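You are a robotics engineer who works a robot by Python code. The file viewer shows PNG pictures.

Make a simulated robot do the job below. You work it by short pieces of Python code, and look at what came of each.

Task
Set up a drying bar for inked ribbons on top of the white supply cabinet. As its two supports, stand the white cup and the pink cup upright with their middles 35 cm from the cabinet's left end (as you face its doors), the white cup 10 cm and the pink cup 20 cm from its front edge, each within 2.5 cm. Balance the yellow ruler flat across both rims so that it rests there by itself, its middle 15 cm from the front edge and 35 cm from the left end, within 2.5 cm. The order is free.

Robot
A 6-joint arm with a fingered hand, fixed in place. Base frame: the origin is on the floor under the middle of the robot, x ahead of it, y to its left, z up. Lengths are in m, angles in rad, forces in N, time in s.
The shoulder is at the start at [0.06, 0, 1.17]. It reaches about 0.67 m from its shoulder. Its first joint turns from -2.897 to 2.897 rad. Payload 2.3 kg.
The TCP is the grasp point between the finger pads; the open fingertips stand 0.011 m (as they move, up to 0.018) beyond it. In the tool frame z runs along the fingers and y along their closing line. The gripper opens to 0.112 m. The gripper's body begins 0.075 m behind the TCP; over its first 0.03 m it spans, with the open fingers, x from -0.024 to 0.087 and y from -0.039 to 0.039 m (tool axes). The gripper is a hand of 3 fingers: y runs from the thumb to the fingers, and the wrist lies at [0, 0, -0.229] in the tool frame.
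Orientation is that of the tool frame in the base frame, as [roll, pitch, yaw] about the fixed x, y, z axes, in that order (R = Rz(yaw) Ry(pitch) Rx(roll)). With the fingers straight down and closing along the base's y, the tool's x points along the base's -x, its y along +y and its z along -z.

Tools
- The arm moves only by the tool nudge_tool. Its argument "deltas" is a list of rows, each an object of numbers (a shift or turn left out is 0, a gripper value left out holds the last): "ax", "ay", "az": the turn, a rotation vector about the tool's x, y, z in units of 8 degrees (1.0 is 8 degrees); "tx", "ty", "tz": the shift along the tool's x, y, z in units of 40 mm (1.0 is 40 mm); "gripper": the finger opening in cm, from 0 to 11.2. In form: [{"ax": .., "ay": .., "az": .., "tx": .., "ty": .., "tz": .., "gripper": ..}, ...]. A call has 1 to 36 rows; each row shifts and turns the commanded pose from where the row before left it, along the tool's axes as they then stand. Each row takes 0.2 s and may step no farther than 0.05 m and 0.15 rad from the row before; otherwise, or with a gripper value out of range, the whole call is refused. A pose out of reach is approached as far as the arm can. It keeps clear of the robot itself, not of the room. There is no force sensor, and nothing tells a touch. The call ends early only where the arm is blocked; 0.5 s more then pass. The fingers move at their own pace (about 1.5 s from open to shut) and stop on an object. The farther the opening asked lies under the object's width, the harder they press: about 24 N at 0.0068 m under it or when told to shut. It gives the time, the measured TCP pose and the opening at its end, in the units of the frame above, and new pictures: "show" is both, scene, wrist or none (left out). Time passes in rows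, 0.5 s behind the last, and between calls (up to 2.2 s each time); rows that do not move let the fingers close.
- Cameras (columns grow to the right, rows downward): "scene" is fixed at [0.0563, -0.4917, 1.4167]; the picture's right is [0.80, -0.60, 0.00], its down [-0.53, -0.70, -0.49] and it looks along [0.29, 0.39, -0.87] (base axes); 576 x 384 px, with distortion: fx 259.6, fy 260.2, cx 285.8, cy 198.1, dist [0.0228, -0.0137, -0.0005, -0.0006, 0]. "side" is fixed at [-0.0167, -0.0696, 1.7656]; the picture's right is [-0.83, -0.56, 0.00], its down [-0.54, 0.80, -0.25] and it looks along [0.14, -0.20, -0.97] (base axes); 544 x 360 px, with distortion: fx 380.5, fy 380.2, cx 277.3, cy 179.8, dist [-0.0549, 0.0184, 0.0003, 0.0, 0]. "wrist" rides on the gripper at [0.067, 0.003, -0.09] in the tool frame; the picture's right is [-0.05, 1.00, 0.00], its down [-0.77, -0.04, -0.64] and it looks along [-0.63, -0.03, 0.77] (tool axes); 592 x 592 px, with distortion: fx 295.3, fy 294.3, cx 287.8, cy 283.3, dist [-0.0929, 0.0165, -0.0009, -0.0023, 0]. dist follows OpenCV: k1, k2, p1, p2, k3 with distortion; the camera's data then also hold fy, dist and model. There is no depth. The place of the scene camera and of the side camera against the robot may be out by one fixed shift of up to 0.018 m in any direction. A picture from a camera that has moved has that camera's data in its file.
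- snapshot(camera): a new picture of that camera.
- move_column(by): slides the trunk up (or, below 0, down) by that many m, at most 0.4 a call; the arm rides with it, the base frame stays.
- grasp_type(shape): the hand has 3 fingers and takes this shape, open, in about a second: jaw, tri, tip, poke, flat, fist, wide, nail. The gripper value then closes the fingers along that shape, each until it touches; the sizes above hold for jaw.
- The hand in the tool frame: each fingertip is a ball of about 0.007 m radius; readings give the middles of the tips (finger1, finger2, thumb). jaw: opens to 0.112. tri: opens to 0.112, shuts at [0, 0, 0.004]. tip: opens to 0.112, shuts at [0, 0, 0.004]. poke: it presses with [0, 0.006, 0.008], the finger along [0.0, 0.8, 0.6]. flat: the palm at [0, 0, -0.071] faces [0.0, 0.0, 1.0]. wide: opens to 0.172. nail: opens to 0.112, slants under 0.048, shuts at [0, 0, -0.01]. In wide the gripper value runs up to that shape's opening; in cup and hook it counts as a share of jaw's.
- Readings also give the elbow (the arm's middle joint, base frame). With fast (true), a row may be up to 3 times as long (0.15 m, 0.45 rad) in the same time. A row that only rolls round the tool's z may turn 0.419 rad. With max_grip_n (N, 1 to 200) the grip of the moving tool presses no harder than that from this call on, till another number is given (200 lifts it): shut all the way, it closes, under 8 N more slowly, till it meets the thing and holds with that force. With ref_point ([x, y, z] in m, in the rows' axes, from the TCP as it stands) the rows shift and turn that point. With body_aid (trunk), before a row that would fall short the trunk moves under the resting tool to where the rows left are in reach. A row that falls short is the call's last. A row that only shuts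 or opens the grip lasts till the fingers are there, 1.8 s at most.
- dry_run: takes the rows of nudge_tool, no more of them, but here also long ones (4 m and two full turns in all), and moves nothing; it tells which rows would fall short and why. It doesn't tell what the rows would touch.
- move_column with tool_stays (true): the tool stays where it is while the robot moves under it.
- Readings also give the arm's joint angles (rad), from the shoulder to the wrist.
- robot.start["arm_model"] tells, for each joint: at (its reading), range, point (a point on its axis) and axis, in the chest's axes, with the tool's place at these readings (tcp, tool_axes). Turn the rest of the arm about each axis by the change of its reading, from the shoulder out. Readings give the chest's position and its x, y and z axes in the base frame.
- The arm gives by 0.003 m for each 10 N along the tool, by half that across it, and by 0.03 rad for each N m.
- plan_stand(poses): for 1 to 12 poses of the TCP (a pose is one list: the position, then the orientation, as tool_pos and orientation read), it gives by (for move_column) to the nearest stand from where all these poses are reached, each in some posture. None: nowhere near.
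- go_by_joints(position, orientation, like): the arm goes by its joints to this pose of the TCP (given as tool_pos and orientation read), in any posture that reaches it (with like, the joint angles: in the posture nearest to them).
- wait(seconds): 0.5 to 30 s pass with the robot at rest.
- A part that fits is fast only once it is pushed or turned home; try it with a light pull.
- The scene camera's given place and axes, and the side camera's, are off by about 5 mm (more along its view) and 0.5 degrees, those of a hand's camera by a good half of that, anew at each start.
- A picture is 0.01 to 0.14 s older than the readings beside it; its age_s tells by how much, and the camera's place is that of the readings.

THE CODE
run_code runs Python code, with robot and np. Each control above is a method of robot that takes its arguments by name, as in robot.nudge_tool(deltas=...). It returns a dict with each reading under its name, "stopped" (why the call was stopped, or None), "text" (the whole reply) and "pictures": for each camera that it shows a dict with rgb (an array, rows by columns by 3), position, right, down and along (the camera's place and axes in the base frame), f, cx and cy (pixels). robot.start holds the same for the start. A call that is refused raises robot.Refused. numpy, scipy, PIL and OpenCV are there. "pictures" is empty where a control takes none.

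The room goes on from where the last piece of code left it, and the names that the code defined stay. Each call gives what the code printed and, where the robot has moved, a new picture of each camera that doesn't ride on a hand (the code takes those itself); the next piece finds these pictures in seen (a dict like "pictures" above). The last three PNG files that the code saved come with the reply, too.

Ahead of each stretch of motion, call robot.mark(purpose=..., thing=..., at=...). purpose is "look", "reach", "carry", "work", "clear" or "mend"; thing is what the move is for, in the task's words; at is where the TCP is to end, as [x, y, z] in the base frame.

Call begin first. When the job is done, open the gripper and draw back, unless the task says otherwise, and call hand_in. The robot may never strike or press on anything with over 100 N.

Request:
begin()

```text
The code runs in /workdir/runs/start0.
clock: 0.0
tool_pos: [0.2581, -0.1557, 1.0944]
orientation: [3.141, 0.002, 3.141]
finger_gap: 0.1121
shape: jaw
fingertips: [[0.0096, 0.0616, 0.0051], [-0.0097, 0.0624, 0.0055], [-0.0002, -0.0629, 0.0039]]
joint angles: [0.67, 0.099, 0.0, 1.957, -0.354, 1.278, -2.595]
elbow: [0.0999, -0.0327, 1.3952]
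trunk travel left (down, up): [-0.525, 0.065]
chest position: [-0.0012, -0.0004, 1.1702]
chest axes: [[1.0, -0.0002, 0.0008], [0.0002, 1.0, -0.0007], [-0.0008, 0.0007, 1.0]]
at 0 s; pictures: scene, side
```

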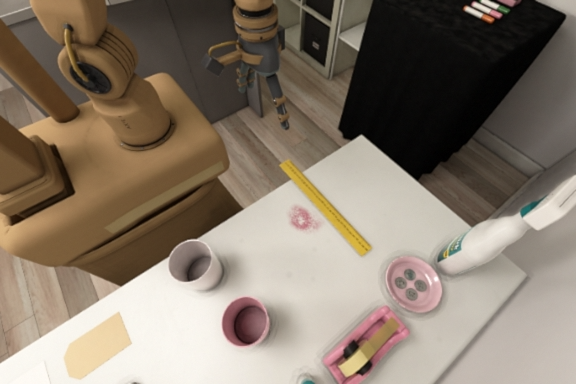

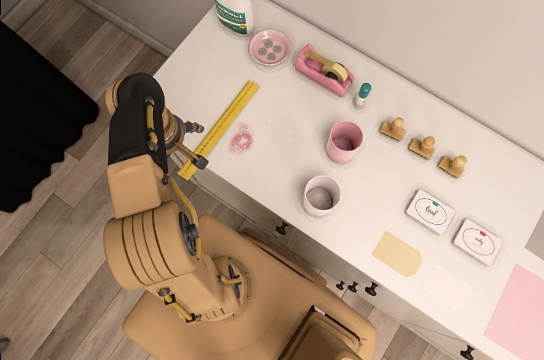

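```python
import numpy as np, cv2
from PIL import Image
print(robot.start.keys())
for k,v in robot.start.items():
    if k!='pictures': print(k, v)
for c,p in robot.start['pictures'].items():
    print(c, {k:(v if k!='rgb' else v.shape) for k,v in p.items()})
def save(p,name,scale=3,box=None):
    im = p['rgb'] if isinstance(p,dict) else p
    if box is not None: im=im[box[1]:box[3],box[0]:box[2]]
    im=cv2.resize(im,None,fx=scale,fy=scale,interpolation=cv2.INTER_CUBIC)
    Image.fromarray(im).save(name)
S0=robot.start['pictures']
save(S0['scene'],'scene.png',3); save(S0['side'],'side.png',3)
w=robot.snapshot(camera='wrist')
print(w.keys())
W0=w['pictures']['wrist']
print({k:(v if k!='rgb' else v.shape) for k,v in W0.items()})
save(W0,'wrist.png',2)
```

```text
dict_keys(['stopped', 'text', 'clock', 'tool_pos', 'orientation', 'finger_gap', 'shape', 'fingertips', 'joint angles', 'elbow', 'trunk travel left (down, up)', 'chest position', 'chest axes', 'pictures', 'arm_model'])
stopped None
text clock: 0.0
tool_pos: [0.2581, -0.1557, 1.0944]
orientation: [3.141, 0.002, 3.141]
finger_gap: 0.1121
shape: jaw
fingertips: [[0.0096, 0.0616, 0.0051], [-0.0097, 0.0624, 0.0055], [-0.0002, -0.0629, 0.0039]]
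joint angles: [0.67, 0.099, 0.0, 1.957, -0.354, 1.278, -2.595]
elbow: [0.0999, -0.0327, 1.3952]
trunk travel left (down, up): [-0.525, 0.065]
chest position: [-0.0012, -0.0004, 1.1702]
chest axes: [[1.0, -0.0002, 0.0008], [0.0002, 1.0, -0.0007], [-0.0008, 0.0007, 1.0]]
clock 0.0
tool_pos [0.2581, -0.1557, 1.0944]
orientation [3.141, 0.002, 3.141]
finger_gap 0.1121
shape jaw
fingertips [[0.0096, 0.0616, 0.0051], [-0.0097, 0.0624, 0.0055], [-0.0002, -0.0629, 0.0039]]
joint angles [0.67, 0.099, 0.0, 1.957, -0.354, 1.278, -2.595]
elbow [0.0999, -0.0327, 1.3952]
trunk travel left (down, up) [-0.525, 0.065]
chest position [-0.0012, -0.0004, 1.1702]
chest axes [[1.0, -0.0002, 0.0008], [0.0002, 1.0, -0.0007], [-0.0008, 0.0007, 1.0]]
arm_model {'at': [0.66968, 0.10036, 0.0, 1.95634, -0.35517, 1.27723, -2.59548], 'range': [[-2.86234, 2.86234], [-1.46608, 2.05949], [0.0, 0.0], [0.03491, 2.56563], [-2.86234, 2.86234], [-2.86234, 2.86234], [-3.00197, 3.00197]], 'point': [[0.0608, -0.0007, -0.1412], [0.0609, -0.0008, 0.0001], [0.0664, -0.0051, 0.0683], [0.1025, -0.0337, 0.2246], [0.1603, -0.0795, 0.2195], [0.2598, -0.1583, 0.1523], [0.2598, -0.1583, 0.0823]], 'axis': [[-0.0008, 0.0007, -1.0], [0.6207, 0.784, 0.0001], [0.0, 0.0, 0.0], [0.6207, 0.784, 0.0001], [0.6929, -0.5486, -0.4679], [0.7401, 0.4496, -0.5001], [-0.0004, 0.0008, -1.0]], 'slides': [False, False, False, False, False, False, False], 'tcp': [0.2597, -0.1581, -0.0764], 'tool_axes': [[-1.0, 0.0006, 0.0004], [0.0006, 1.0, 0.0008], [-0.0004, 0.0008, -1.0]]}
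scene {'position': array([ 0.0563, -0.4917,  1.4167]), 'right': array([ 0.7972, -0.6037,  0.    ]), 'down': array([-0.5277, -0.6969, -0.4856]), 'along': array([ 0.2931,  0.3871, -0.8742]), 'f': 259.6, 'cx': 285.8, 'cy': 198.1, 'fy': 260.2, 'dist': array([ 0.0228, -0.0137, -0.0005, -0.0006,  0.    ]), 'model': 'radial', 'age_s': 0.05, 'rgb': (384, 576, 3)}
wrist {'position': array([ 0.1906, -0.1533,  1.1844]), 'right': array([ 0.0484,  0.9989, -0.0017]), 'down': array([ 0.7711, -0.0363,  0.6357]), 'along': array([ 0.635 , -0.0321, -0.7719]), 'f': 295.3, 'cx': 287.8, 'cy': 283.3, 'fy': 294.3, 'dist': array([-0.0929,  0.0165, -0.0009, -0.0023,  0.    ]), 'model': 'radial', 'age_s': 0.041, 'rgb': (592, 592, 3)}
side {'position': array([-0.0167, -0.0696,  1.7656]), 'right': array([-0.8277, -0.5611,  0.    ]), 'down': array([-0.5437,  0.8021, -0.2472]), 'along': array([ 0.1387, -0.2046, -0.969 ]), 'f': 380.5, 'cx': 277.3, 'cy': 179.8, 'fy': 380.2, 'dist': array([-0.0549,  0.0184,  0.0003,  0.    ,  0.    ]), 'model': 'radial', 'age_s': 0.028, 'rgb': (360, 544, 3)}
dict_keys(['stopped', 'text', 'taken', 'pictures'])
{'position': array([ 0.1906, -0.1533,  1.1844]), 'right': array([ 0.0484,  0.9989, -0.0017]), 'down': array([ 0.7711, -0.0363,  0.6357]), 'along': array([ 0.635 , -0.0321, -0.7719]), 'f': 295.3, 'cx': 287.8, 'cy': 283.3, 'fy': 294.3, 'dist': array([-0.0929,  0.0165, -0.0009, -0.0023,  0.    ]), 'model': 'radial', 'age_s': 0.041, 'rgb': (592, 592, 3)}
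at 0 s; pictures: scene.png, side.png, wrist.png
```

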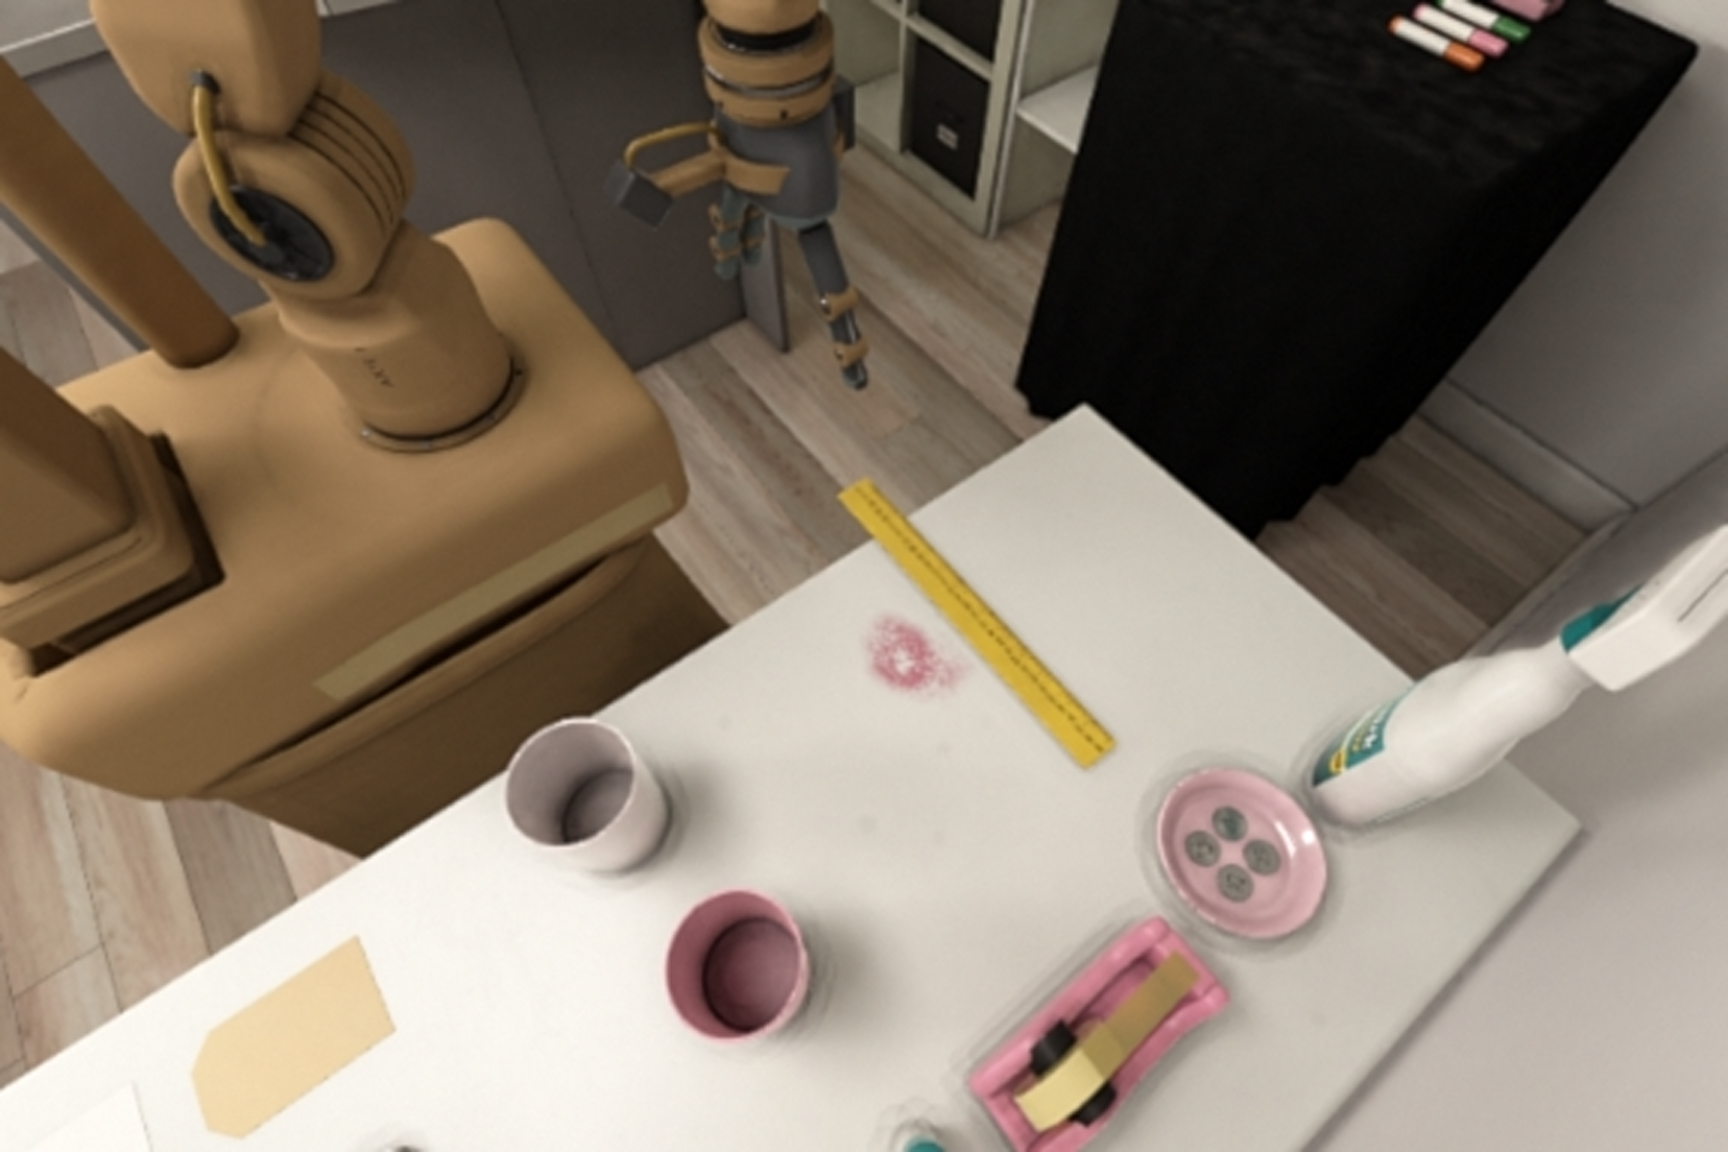

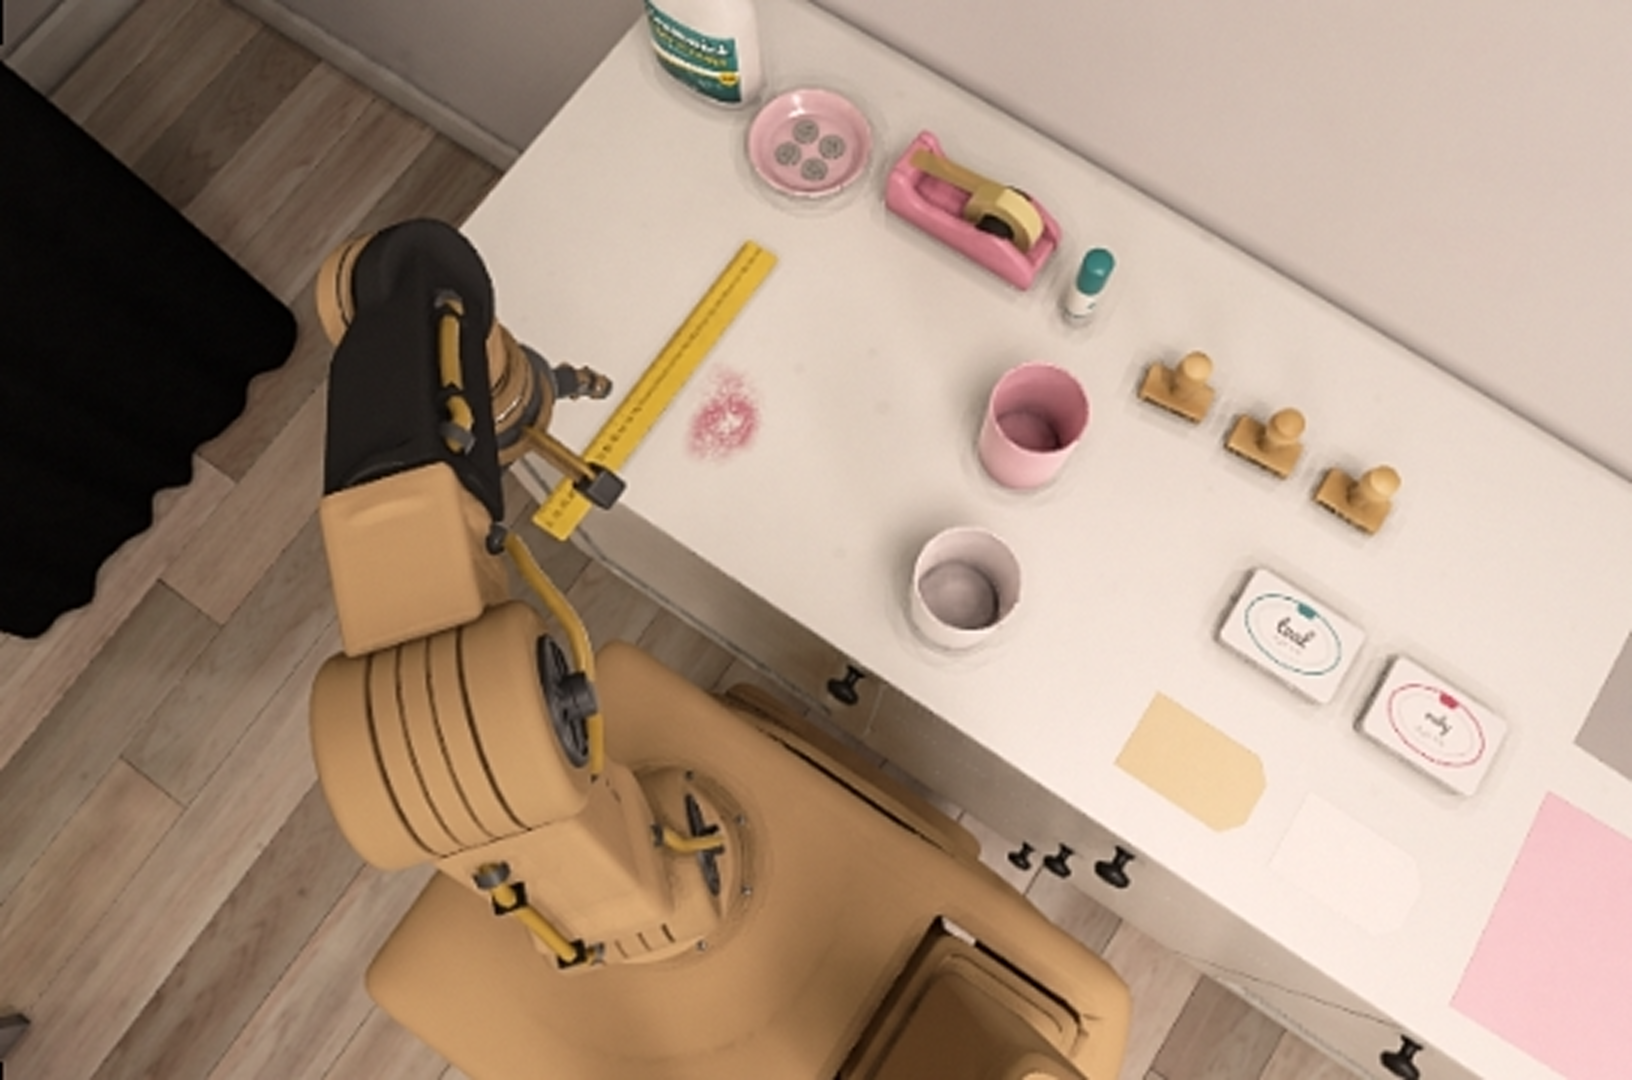

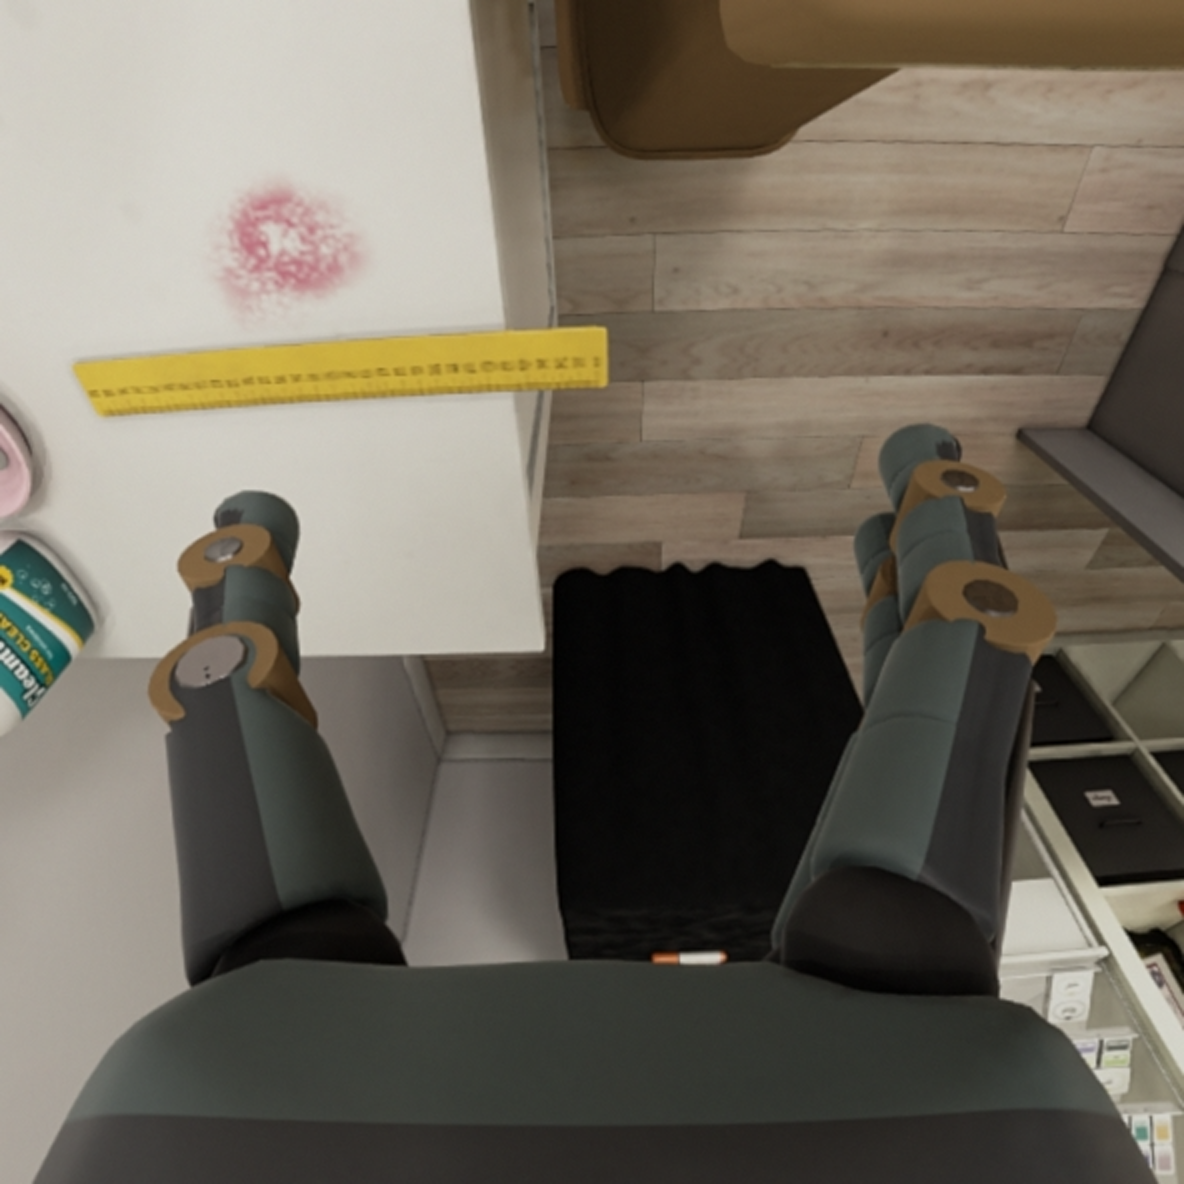

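```python
def K(p): return np.array([[p['f'],0,p['cx']],[0,p.get('fy',p['f']),p['cy']],[0,0,1]])
def Rm(p): 
    R=np.array([p['right'],p['down'],p['along']]).T
    u,s,vt=np.linalg.svd(R); return u@vt
def ray(p,uv):
    n=cv2.undistortPointsIter(np.array([[uv]],float),K(p),np.array(p['dist'],float),None,None,(3,100,1e-10))[0,0]
    d=Rm(p)@np.array([n[0],n[1],1]); return d/np.linalg.norm(d)
def proj(p,X):
    X=np.atleast_2d(np.array(X,float)); c=(X-p['position'])@Rm(p)
    return cv2.projectPoints(c,np.zeros(3),np.zeros(3),K(p),np.array(p['dist'],float))[0][:,0]
def onz(p,uv,z):
    d=ray(p,uv); return p['position']+d*(z-p['position'][2])/d[2]
def tri(obs):
    A=np.zeros((3,3));b=np.zeros(3)
    for p,uv in obs:
        d=ray(p,uv);M=np.eye(3)-np.outer(d,d);A+=M;b+=M@p['position']
    X=np.linalg.solve(A,b)
    return X,[np.round(proj(p,X)[0]-uv,1) for p,uv in obs]
def crop(p,box,scale,name,step=10):
    im=p['rgb'][box[1]:box[3],box[0]:box[2]]
    im=cv2.resize(im,None,fx=scale,fy=scale,interpolation=cv2.INTER_CUBIC).copy()
    for u in range((box[0]//step+1)*step,box[2],step):
        x=int((u-box[0]+.5)*scale); cv2.line(im,(x,0),(x,8),(255,0,0),1); cv2.putText(im,str(u),(x-12,20),0,0.4,(255,0,0),1)
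    for v in range((box[1]//step+1)*step,box[3],step):
        y=int((v-box[1]+.5)*scale); cv2.line(im,(0,y),(8,y),(255,0,0),1); cv2.putText(im,str(v),(10,y+4),0,0.4,(255,0,0),1)
    Image.fromarray(im).save(name)
sc,sd=S0['scene'],S0['side']
def f3(x,y): return ((x+.5)/3-.5,(y+.5)/3-.5)
def f2(x,y): return ((x+.5)/2-.5,(y+.5)/2-.5)
pts={
 'r_near_-x':[(sc,f3(838,495)),(sd,f3(564,541)),(W0,f2(606,326))],
 'r_near_+x':[(sc,f3(866,478)),(sd,f3(532,519)),(W0,f2(608,386))],
 'r_far_-x':[(sc,f3(1087,768)),(sd,f3(778,260)),(W0,f2(74,363))],
 'r_far_+x':[(sc,f3(1116,744)),(sd,f3(750,239)),(W0,f2(101,417))],
 'corner':[(sc,f3(1085,403)),(W0,f2(545,651))],
 'stain':[(sc,f3(903,660)),(sd,f3(727,422)),(W0,f2(283,238))],
 'white rim':[(sc,f3(571,782)),(sd,f3(967,579))],
 'pink rim':[(sc,f3(737,965)),(sd,f3(1039,406))],
}
for k,o in pts.items():
    X,r=tri(o); print(k,X.round(4),r)
    if len(o)==3:
        print('   sc+sd',tri(o[:2])[0].round(4),'sc+w',tri([o[0],o[2]])[0].round(4),'sd+w',tri(o[1:])[0].round(4))
crop(sc,(150,220,300,370),8,'a.png'); crop(sd,(280,100,390,230),8,'b.png'); crop(W0,(220,130,330,350),5,'c.png')
```

```text
r_near_-x [ 0.3    -0.1398  0.8363] [array([ 0.2, -0.1]), array([1.5, 0.3]), array([1.6, 2.5])]
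   sc+sd [ 0.3023 -0.1382  0.8342] sc+w [ 0.2968 -0.1419  0.84  ] sd+w [ 0.3036 -0.1401  0.826 ]
r_near_+x [ 0.3348 -0.1394  0.8354] [array([ 0.8, -0.4]), array([1.3, 0.4]), array([1.4, 0.6])]
   sc+sd [ 0.3359 -0.138   0.8339] sc+w [ 0.3316 -0.1412  0.8388] sd+w [ 0.3492 -0.1403  0.8026]
r_far_-x [ 0.2941 -0.4554  0.8513] [array([-0.8, -1.8]), array([ 3. , -1.4]), array([5.1, 1.9])]
   sc+sd [ 0.3054 -0.4579  0.8251] sc+w [ 0.2913 -0.4593  0.8531] sd+w [ 0.2853 -0.435   0.8803]
r_far_+x [ 0.3266 -0.4566  0.8519] [array([ 0.3, -2. ]), array([ 2.5, -1. ]), array([ 3.8, -0.2])]
   sc+sd [ 0.3359 -0.4585  0.8303] sc+w [ 0.3239 -0.4595  0.8536] sd+w [ 0.3191 -0.4403  0.8758]
corner [ 0.5573 -0.1988  0.8435] [array([ 0.6, -1.1]), array([-0.5, -2. ])]
stain [ 0.2418 -0.3052  0.8475] [array([-0.2, -1.3]), array([ 3.4, -0.5]), array([5.1, 4.4])]
   sc+sd [ 0.2491 -0.3028  0.8311] sc+w [ 0.238  -0.3087  0.8497] sd+w [ 0.2304 -0.284   0.9045]
white rim [-8.000e-04 -2.766e-01  9.376e-01] [array([ 1.6, -1.5]), array([1.6, 0.6])]
pink rim [ 0.026  -0.4245  0.9361] [array([ 1.8, -2.2]), array([1.8, 0.6])]
at 0 s; pictures: a.png, b.png, c.png
```

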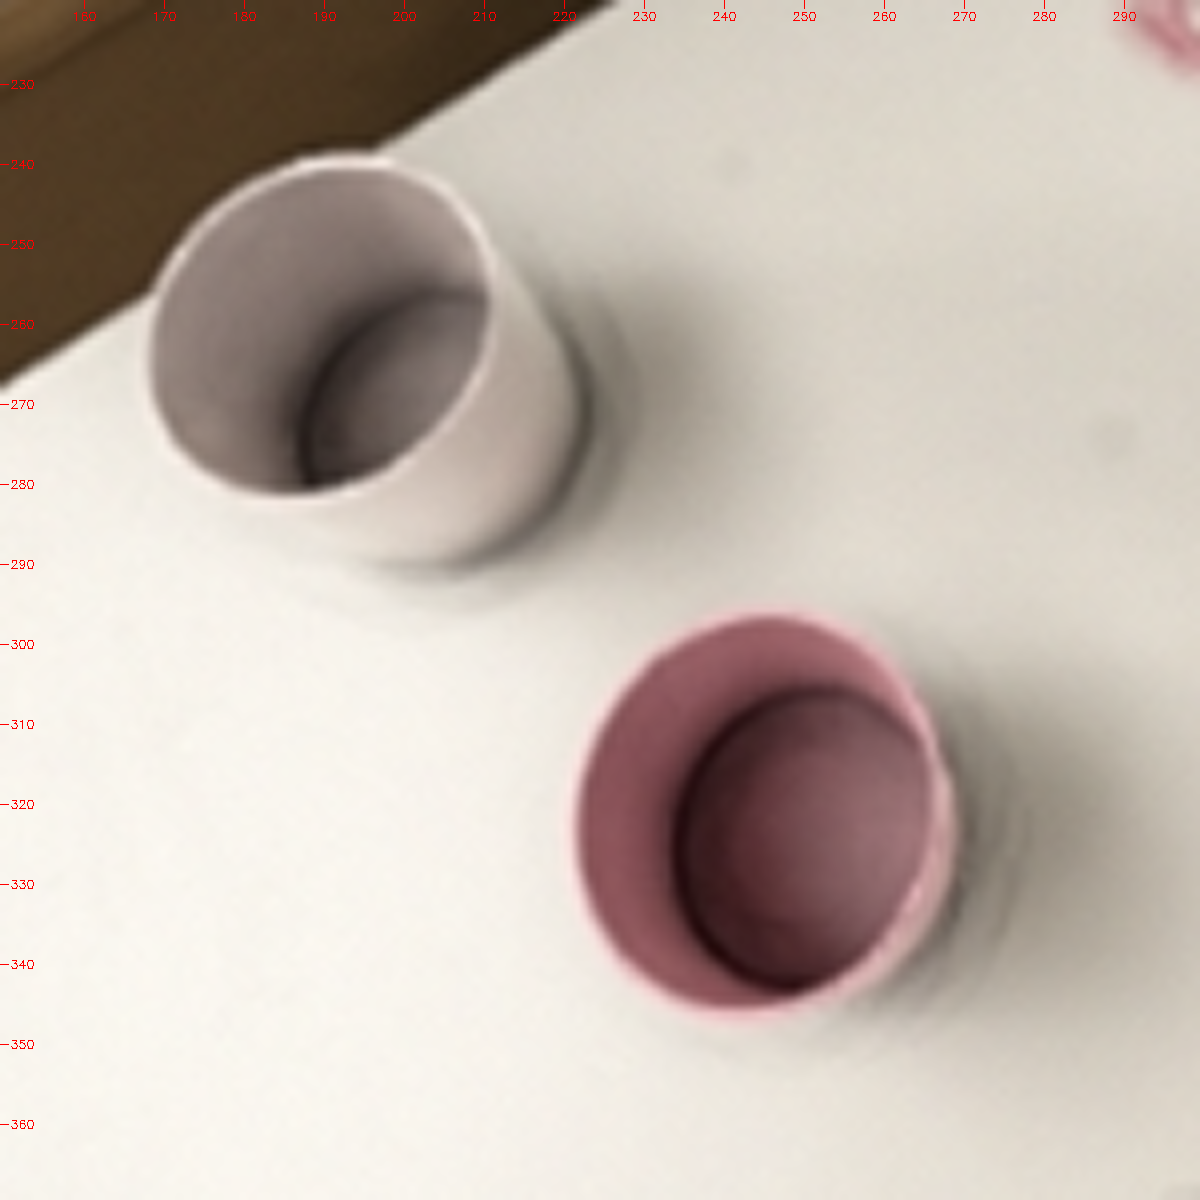

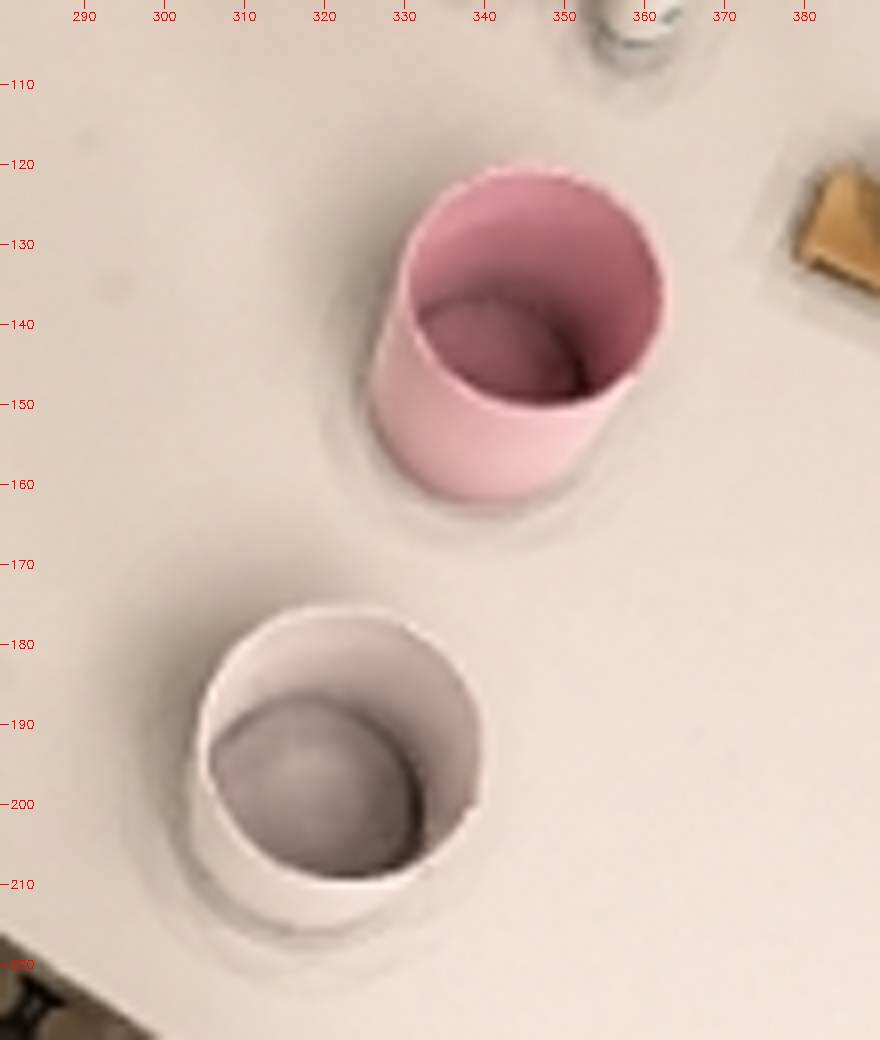

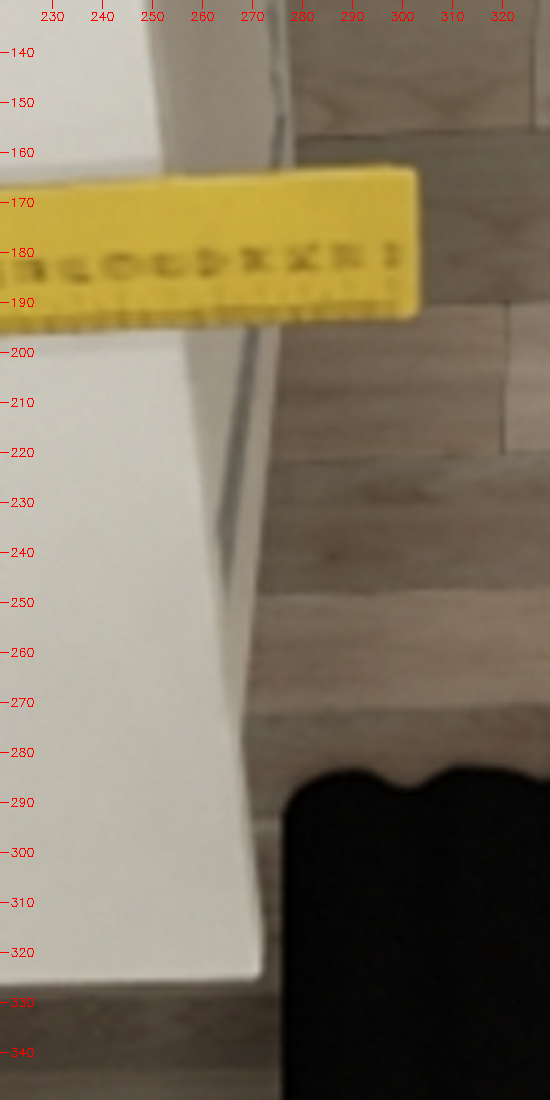

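```python
from scipy.spatial.transform import Rotation as Rot
def Rof(o): return Rot.from_euler('xyz',o).as_matrix()
st=robot.start
R0=Rof(st['orientation']); P0=np.array(st['tool_pos'])
tips=[P0+R0@np.array(t) for t in st['fingertips']]
print(tips, proj(sc,tips), proj(sd,tips), proj(W0,tips))
crop(sc,(220,60,380,270),6,'a.png'); crop(sd,(160,70,280,190),9,'b.png'); crop(sc,(40,290,160,384),8,'c.png')
```

```text
[array([ 0.24854666, -0.09409132,  1.08931732]), array([ 0.26784789, -0.09330252,  1.08895639]), array([ 0.2582706 , -0.21859779,  1.09046313])] [[240.16394872  82.39714451]
 [248.47021374  78.3429097 ]
 [283.55902975 117.83438058]] [[165.48326025 181.60598098]
 [157.1431606  176.31941777]
 [201.74670715 126.26673112]] [[451.27444813 236.13720571]
 [439.42032915 275.42279088]
 [135.85068203 270.56572762]]
at 0 s; pictures: a.png, b.png, c.png
```

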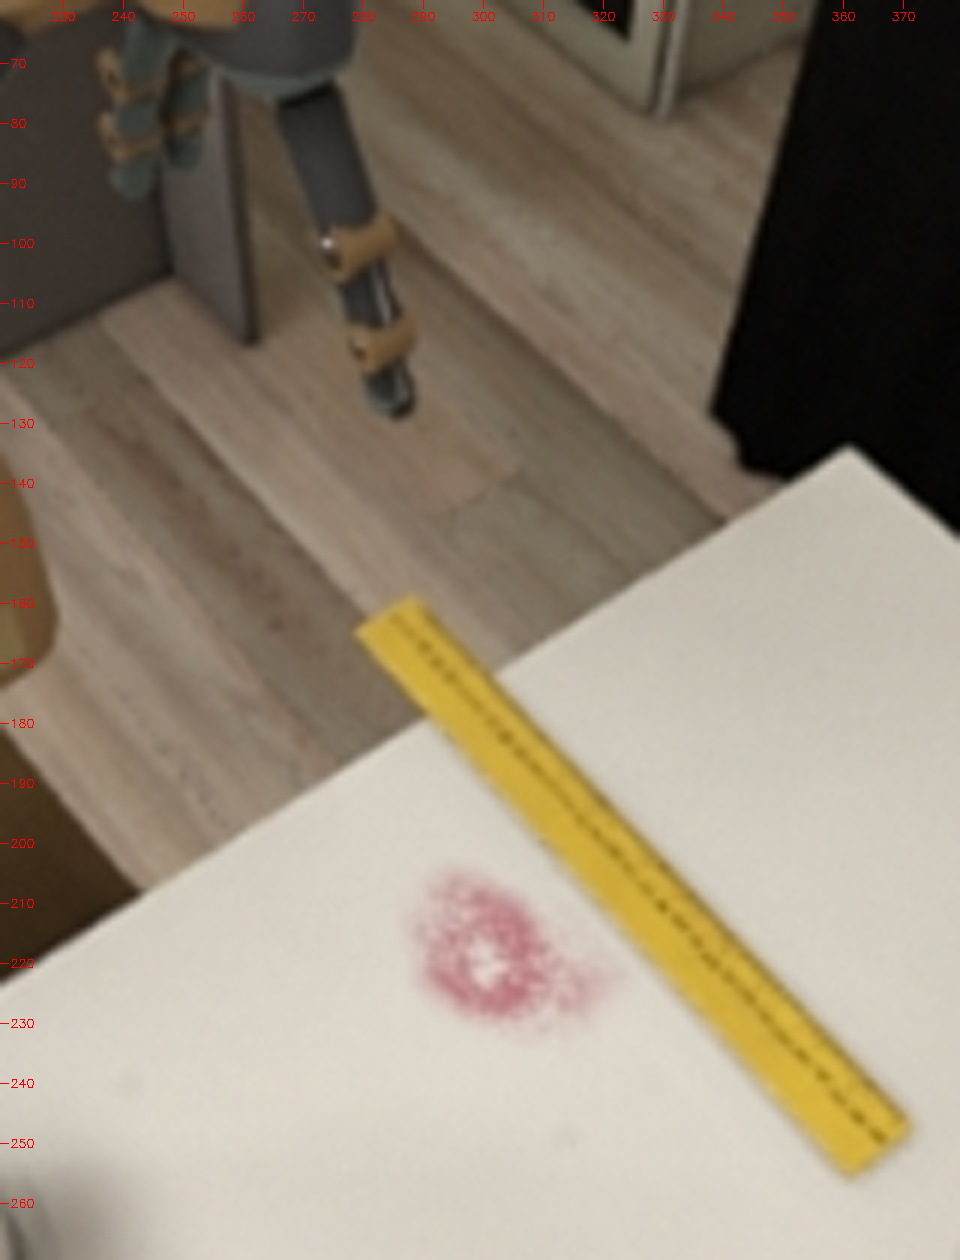

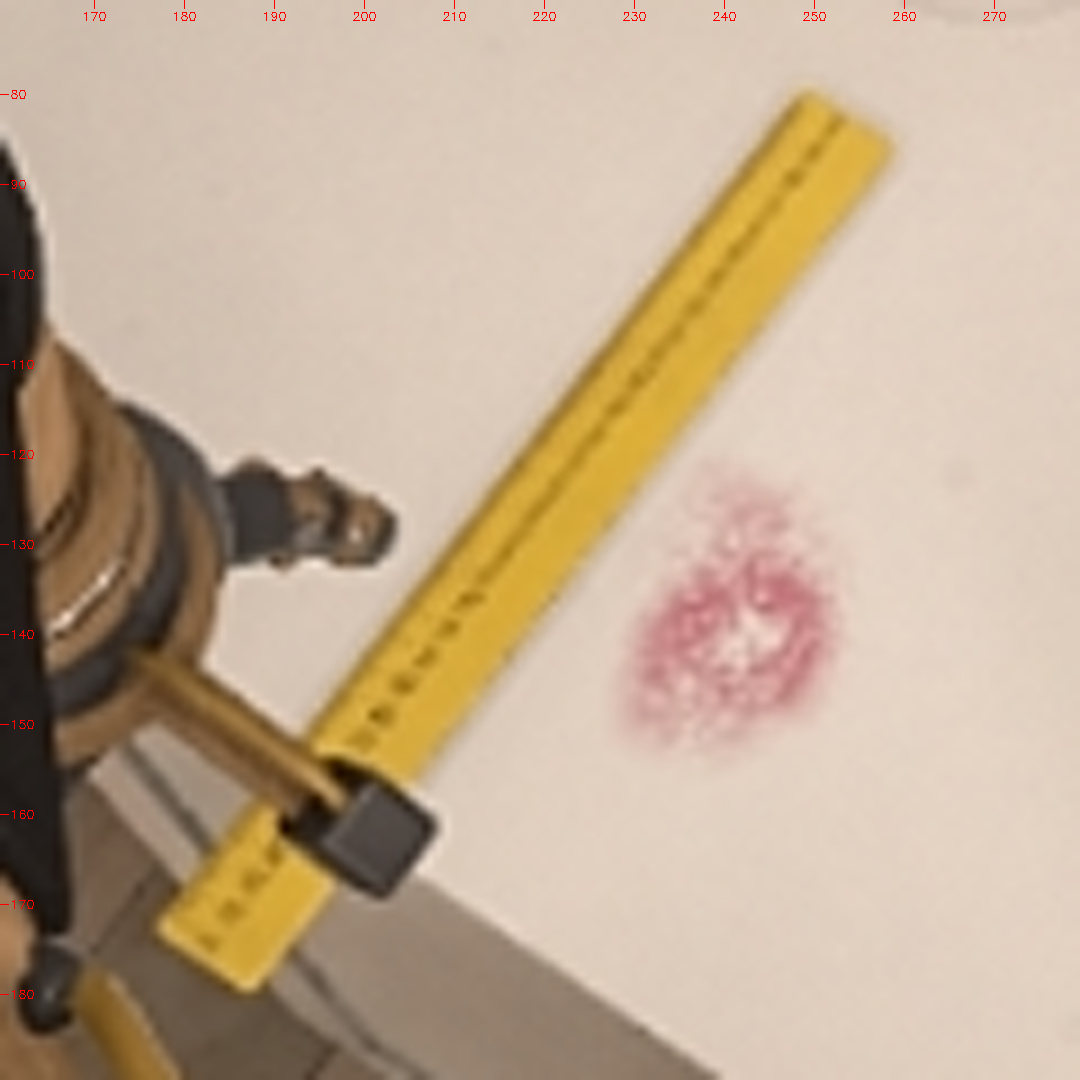

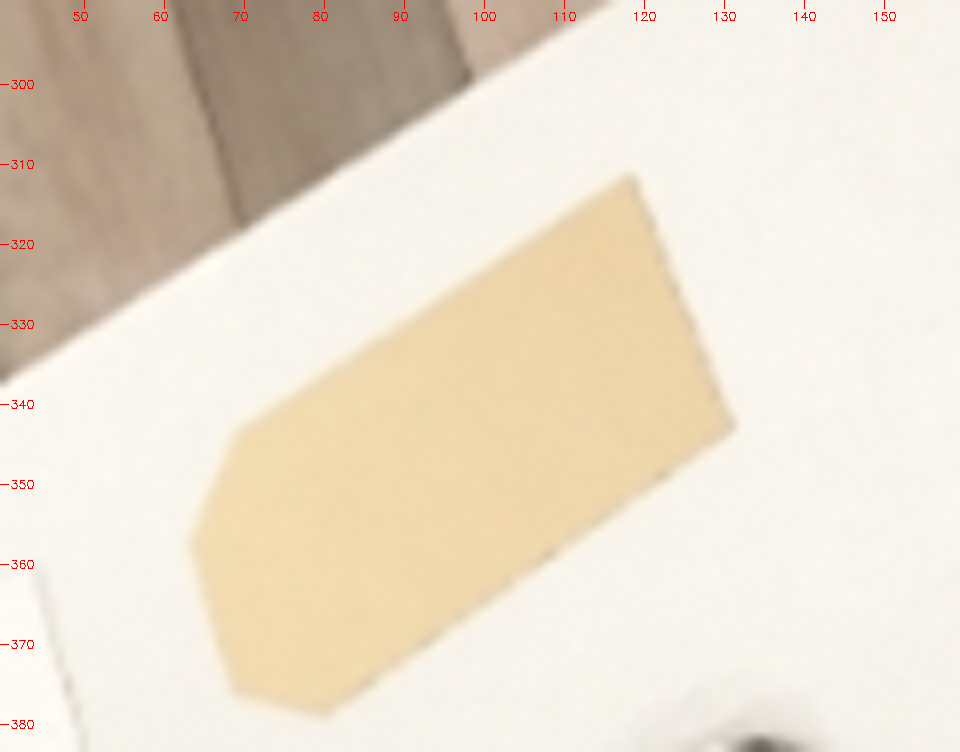

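```python
crop(sd,(360,220,440,290),10,'a.png'); crop(sd,(240,20,300,80),12,'b1.png'); crop(sc,(380,250,450,320),10,'b2.png')
a=Image.open('b1.png');b=Image.open('b2.png');c=Image.new('RGB',(1420,720));c.paste(a,(0,0));c.paste(b,(720,0));c.save('b.png')
crop(W0,(20,70,200,220),7,'c.png')
```

```text
at 0 s; pictures: b2.png, b.png, c.png
```

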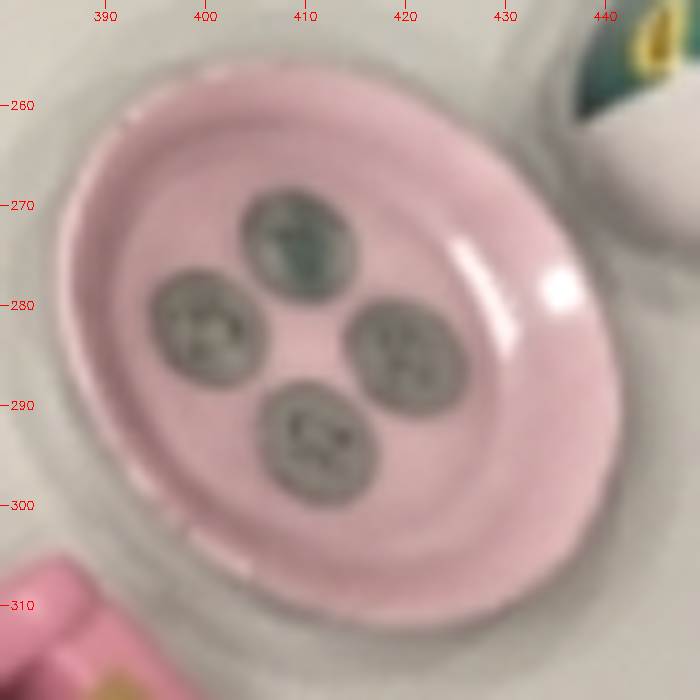

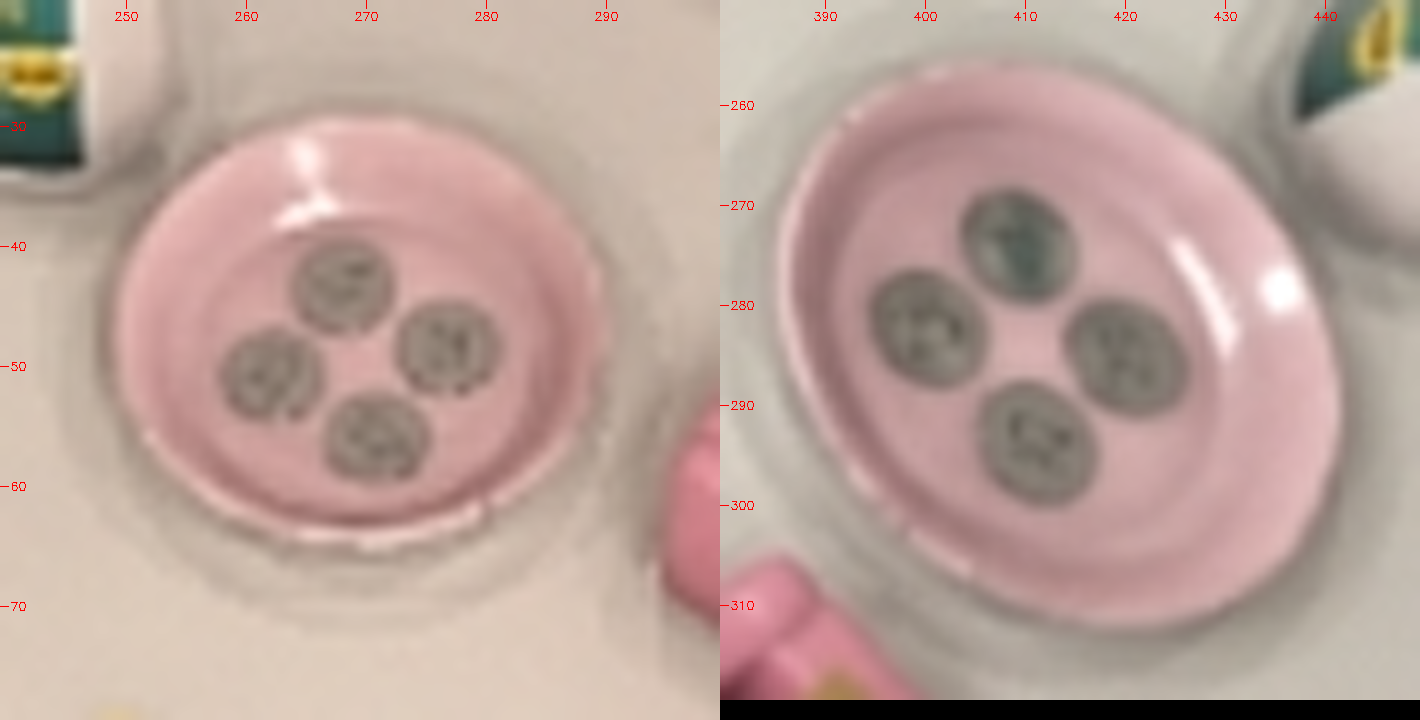

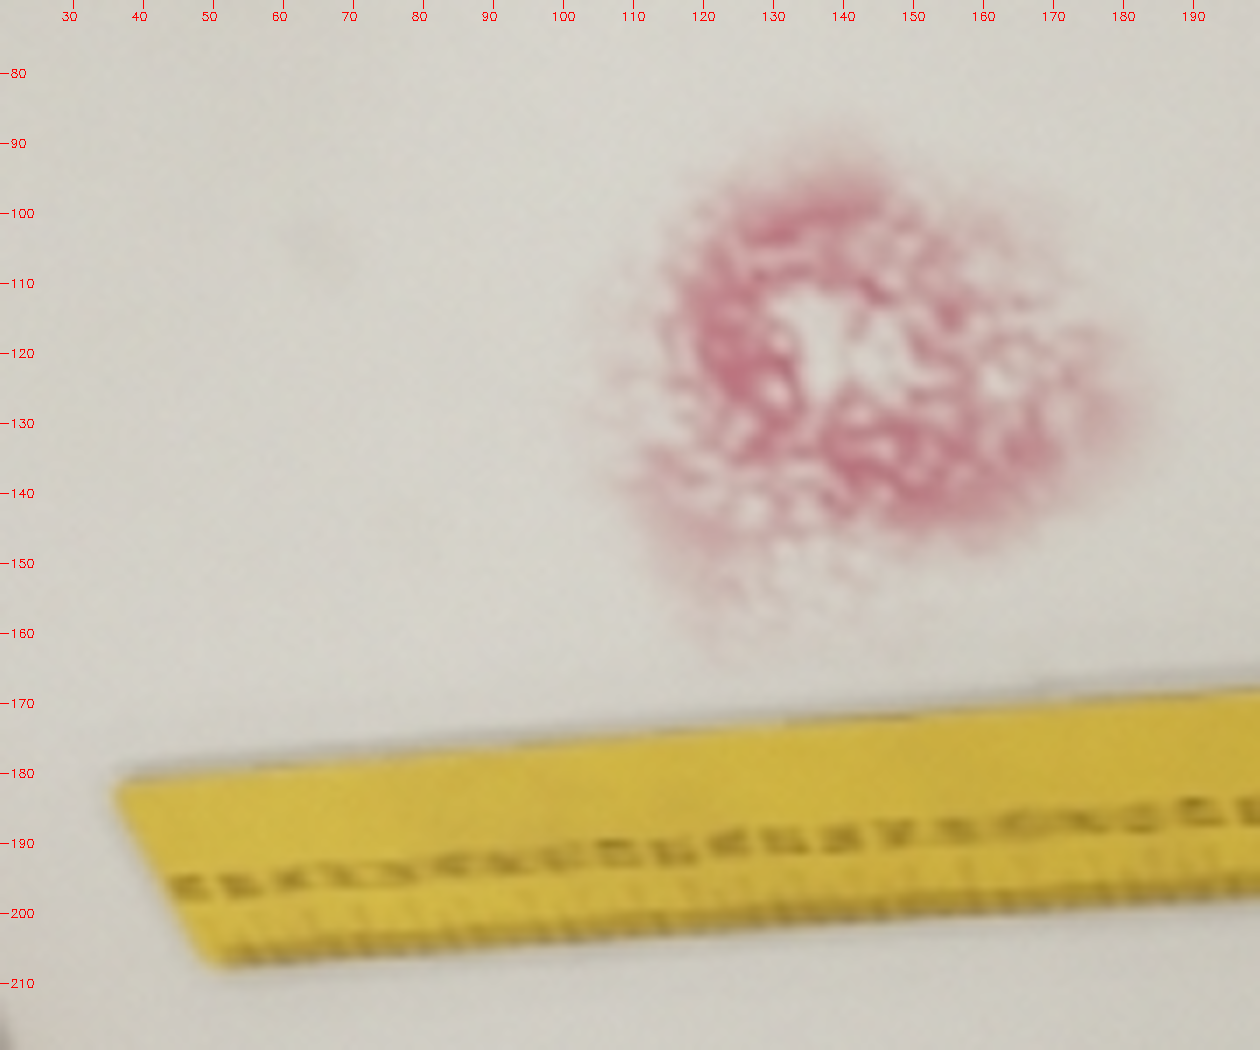

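View /workdir/runs/start0/a.png

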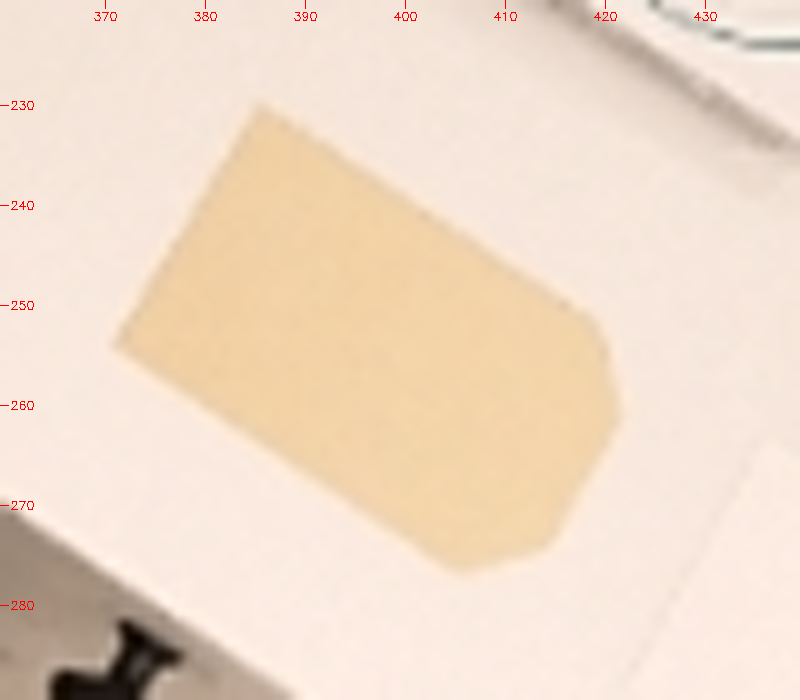

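```python
from scipy.optimize import least_squares
from scipy.ndimage import map_coordinates
def edgepts(p,a,b,n=25,hw=4,sign=None,ch=None):
    g=p['rgb'].astype(float); g=g.mean(2) if ch is None else g@np.array(ch)
    a=np.array(a,float);b=np.array(b,float);d=(b-a)/np.linalg.norm(b-a);nn=np.array([-d[1],d[0]]);out=[]
    s=np.arange(-hw,hw+.01,.1)
    for t in np.linspace(0,1,n):
        c=a+(b-a)*t
        pr=np.mean([map_coordinates(g,[(c[1]+k*d[1]+s*nn[1]),(c[0]+k*d[0]+s*nn[0])],order=3,mode='nearest') for k in(-1,0,1)],0)
        gr=np.gradient(pr); gr=np.abs(gr) if sign is None else gr*sign
        out.append(c+nn*s[np.argmax(gr)])
    return np.array(out)
E={'front':[('sc',np.vstack([edgepts(sc,(10,355),(160,261),8),edgepts(sc,(205,233),(285,183),6),edgepts(sc,(308,168),(355,138),5)])),
            ('sd',edgepts(sd,(212,170),(480,347),16,hw=4)),
            ('w0',np.vstack([edgepts(W0,(236,10),(251,150),8),edgepts(W0,(257,205),(271,315),8,hw=2.5)]))],
   'left':[('sc',edgepts(sc,(368,139),(462,221),10)),('sd',edgepts(sd,(158,72),(205,14),8)),('w0',np.vstack([edgepts(W0,(155,327),(265,325),8),edgepts(W0,(45,328),(70,328),3)]))]}
cams={'sc':sc,'sd':sd,'w0':W0}
for e,l in E.items():
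    for c,P in l:
        print(e,c,np.array([onz(cams[c],uv,0.85)[:2] for uv in P]).round(3).tolist())
```

```text
front sc [[-0.364, -0.199], [-0.326, -0.2], [-0.287, -0.2], [-0.247, -0.2], [-0.205, -0.2], [-0.162, -0.201], [-0.116, -0.2], [-0.068, -0.201], [0.041, -0.201], [0.083, -0.201], [0.128, -0.202], [0.173, -0.202], [0.222, -0.202], [0.272, -0.203], [0.349, -0.203], [0.39, -0.203], [0.433, -0.204], [0.477, -0.204], [0.522, -0.204]]
front sd [[0.264, -0.19], [0.209, -0.19], [0.155, -0.191], [0.102, -0.191], [0.049, -0.191], [-0.002, -0.191], [-0.053, -0.191], [-0.103, -0.191], [-0.153, -0.191], [-0.202, -0.191], [-0.251, -0.191], [-0.299, -0.191], [-0.347, -0.191], [-0.394, -0.191], [-0.442, -0.191], [-0.488, -0.191]]
front w0 [[0.155, -0.198], [0.17, -0.198], [0.185, -0.198], [0.201, -0.198], [0.219, -0.198], [0.237, -0.198], [0.256, -0.198], [0.276, -0.198], [0.341, -0.198], [0.362, -0.199], [0.385, -0.196], [0.409, -0.198], [0.436, -0.199], [0.464, -0.196], [0.496, -0.196], [0.531, -0.196]]
left sc [[0.547, -0.23], [0.547, -0.27], [0.547, -0.309], [0.547, -0.347], [0.547, -0.382], [0.546, -0.417], [0.546, -0.45], [0.546, -0.482], [0.545, -0.512], [0.545, -0.542]]
left sd [[0.555, -0.332], [0.555, -0.362], [0.555, -0.392], [0.555, -0.423], [0.555, -0.454], [0.555, -0.485], [0.555, -0.517], [0.555, -0.549]]
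left w0 [[0.554, -0.399], [0.554, -0.371], [0.555, -0.344], [0.554, -0.316], [0.555, -0.289], [0.555, -0.262], [0.555, -0.236], [0.555, -0.21], [0.552, -0.61], [0.552, -0.584], [0.552, -0.559]]
at 0 s; pictures: none, as the robot has not moved
```

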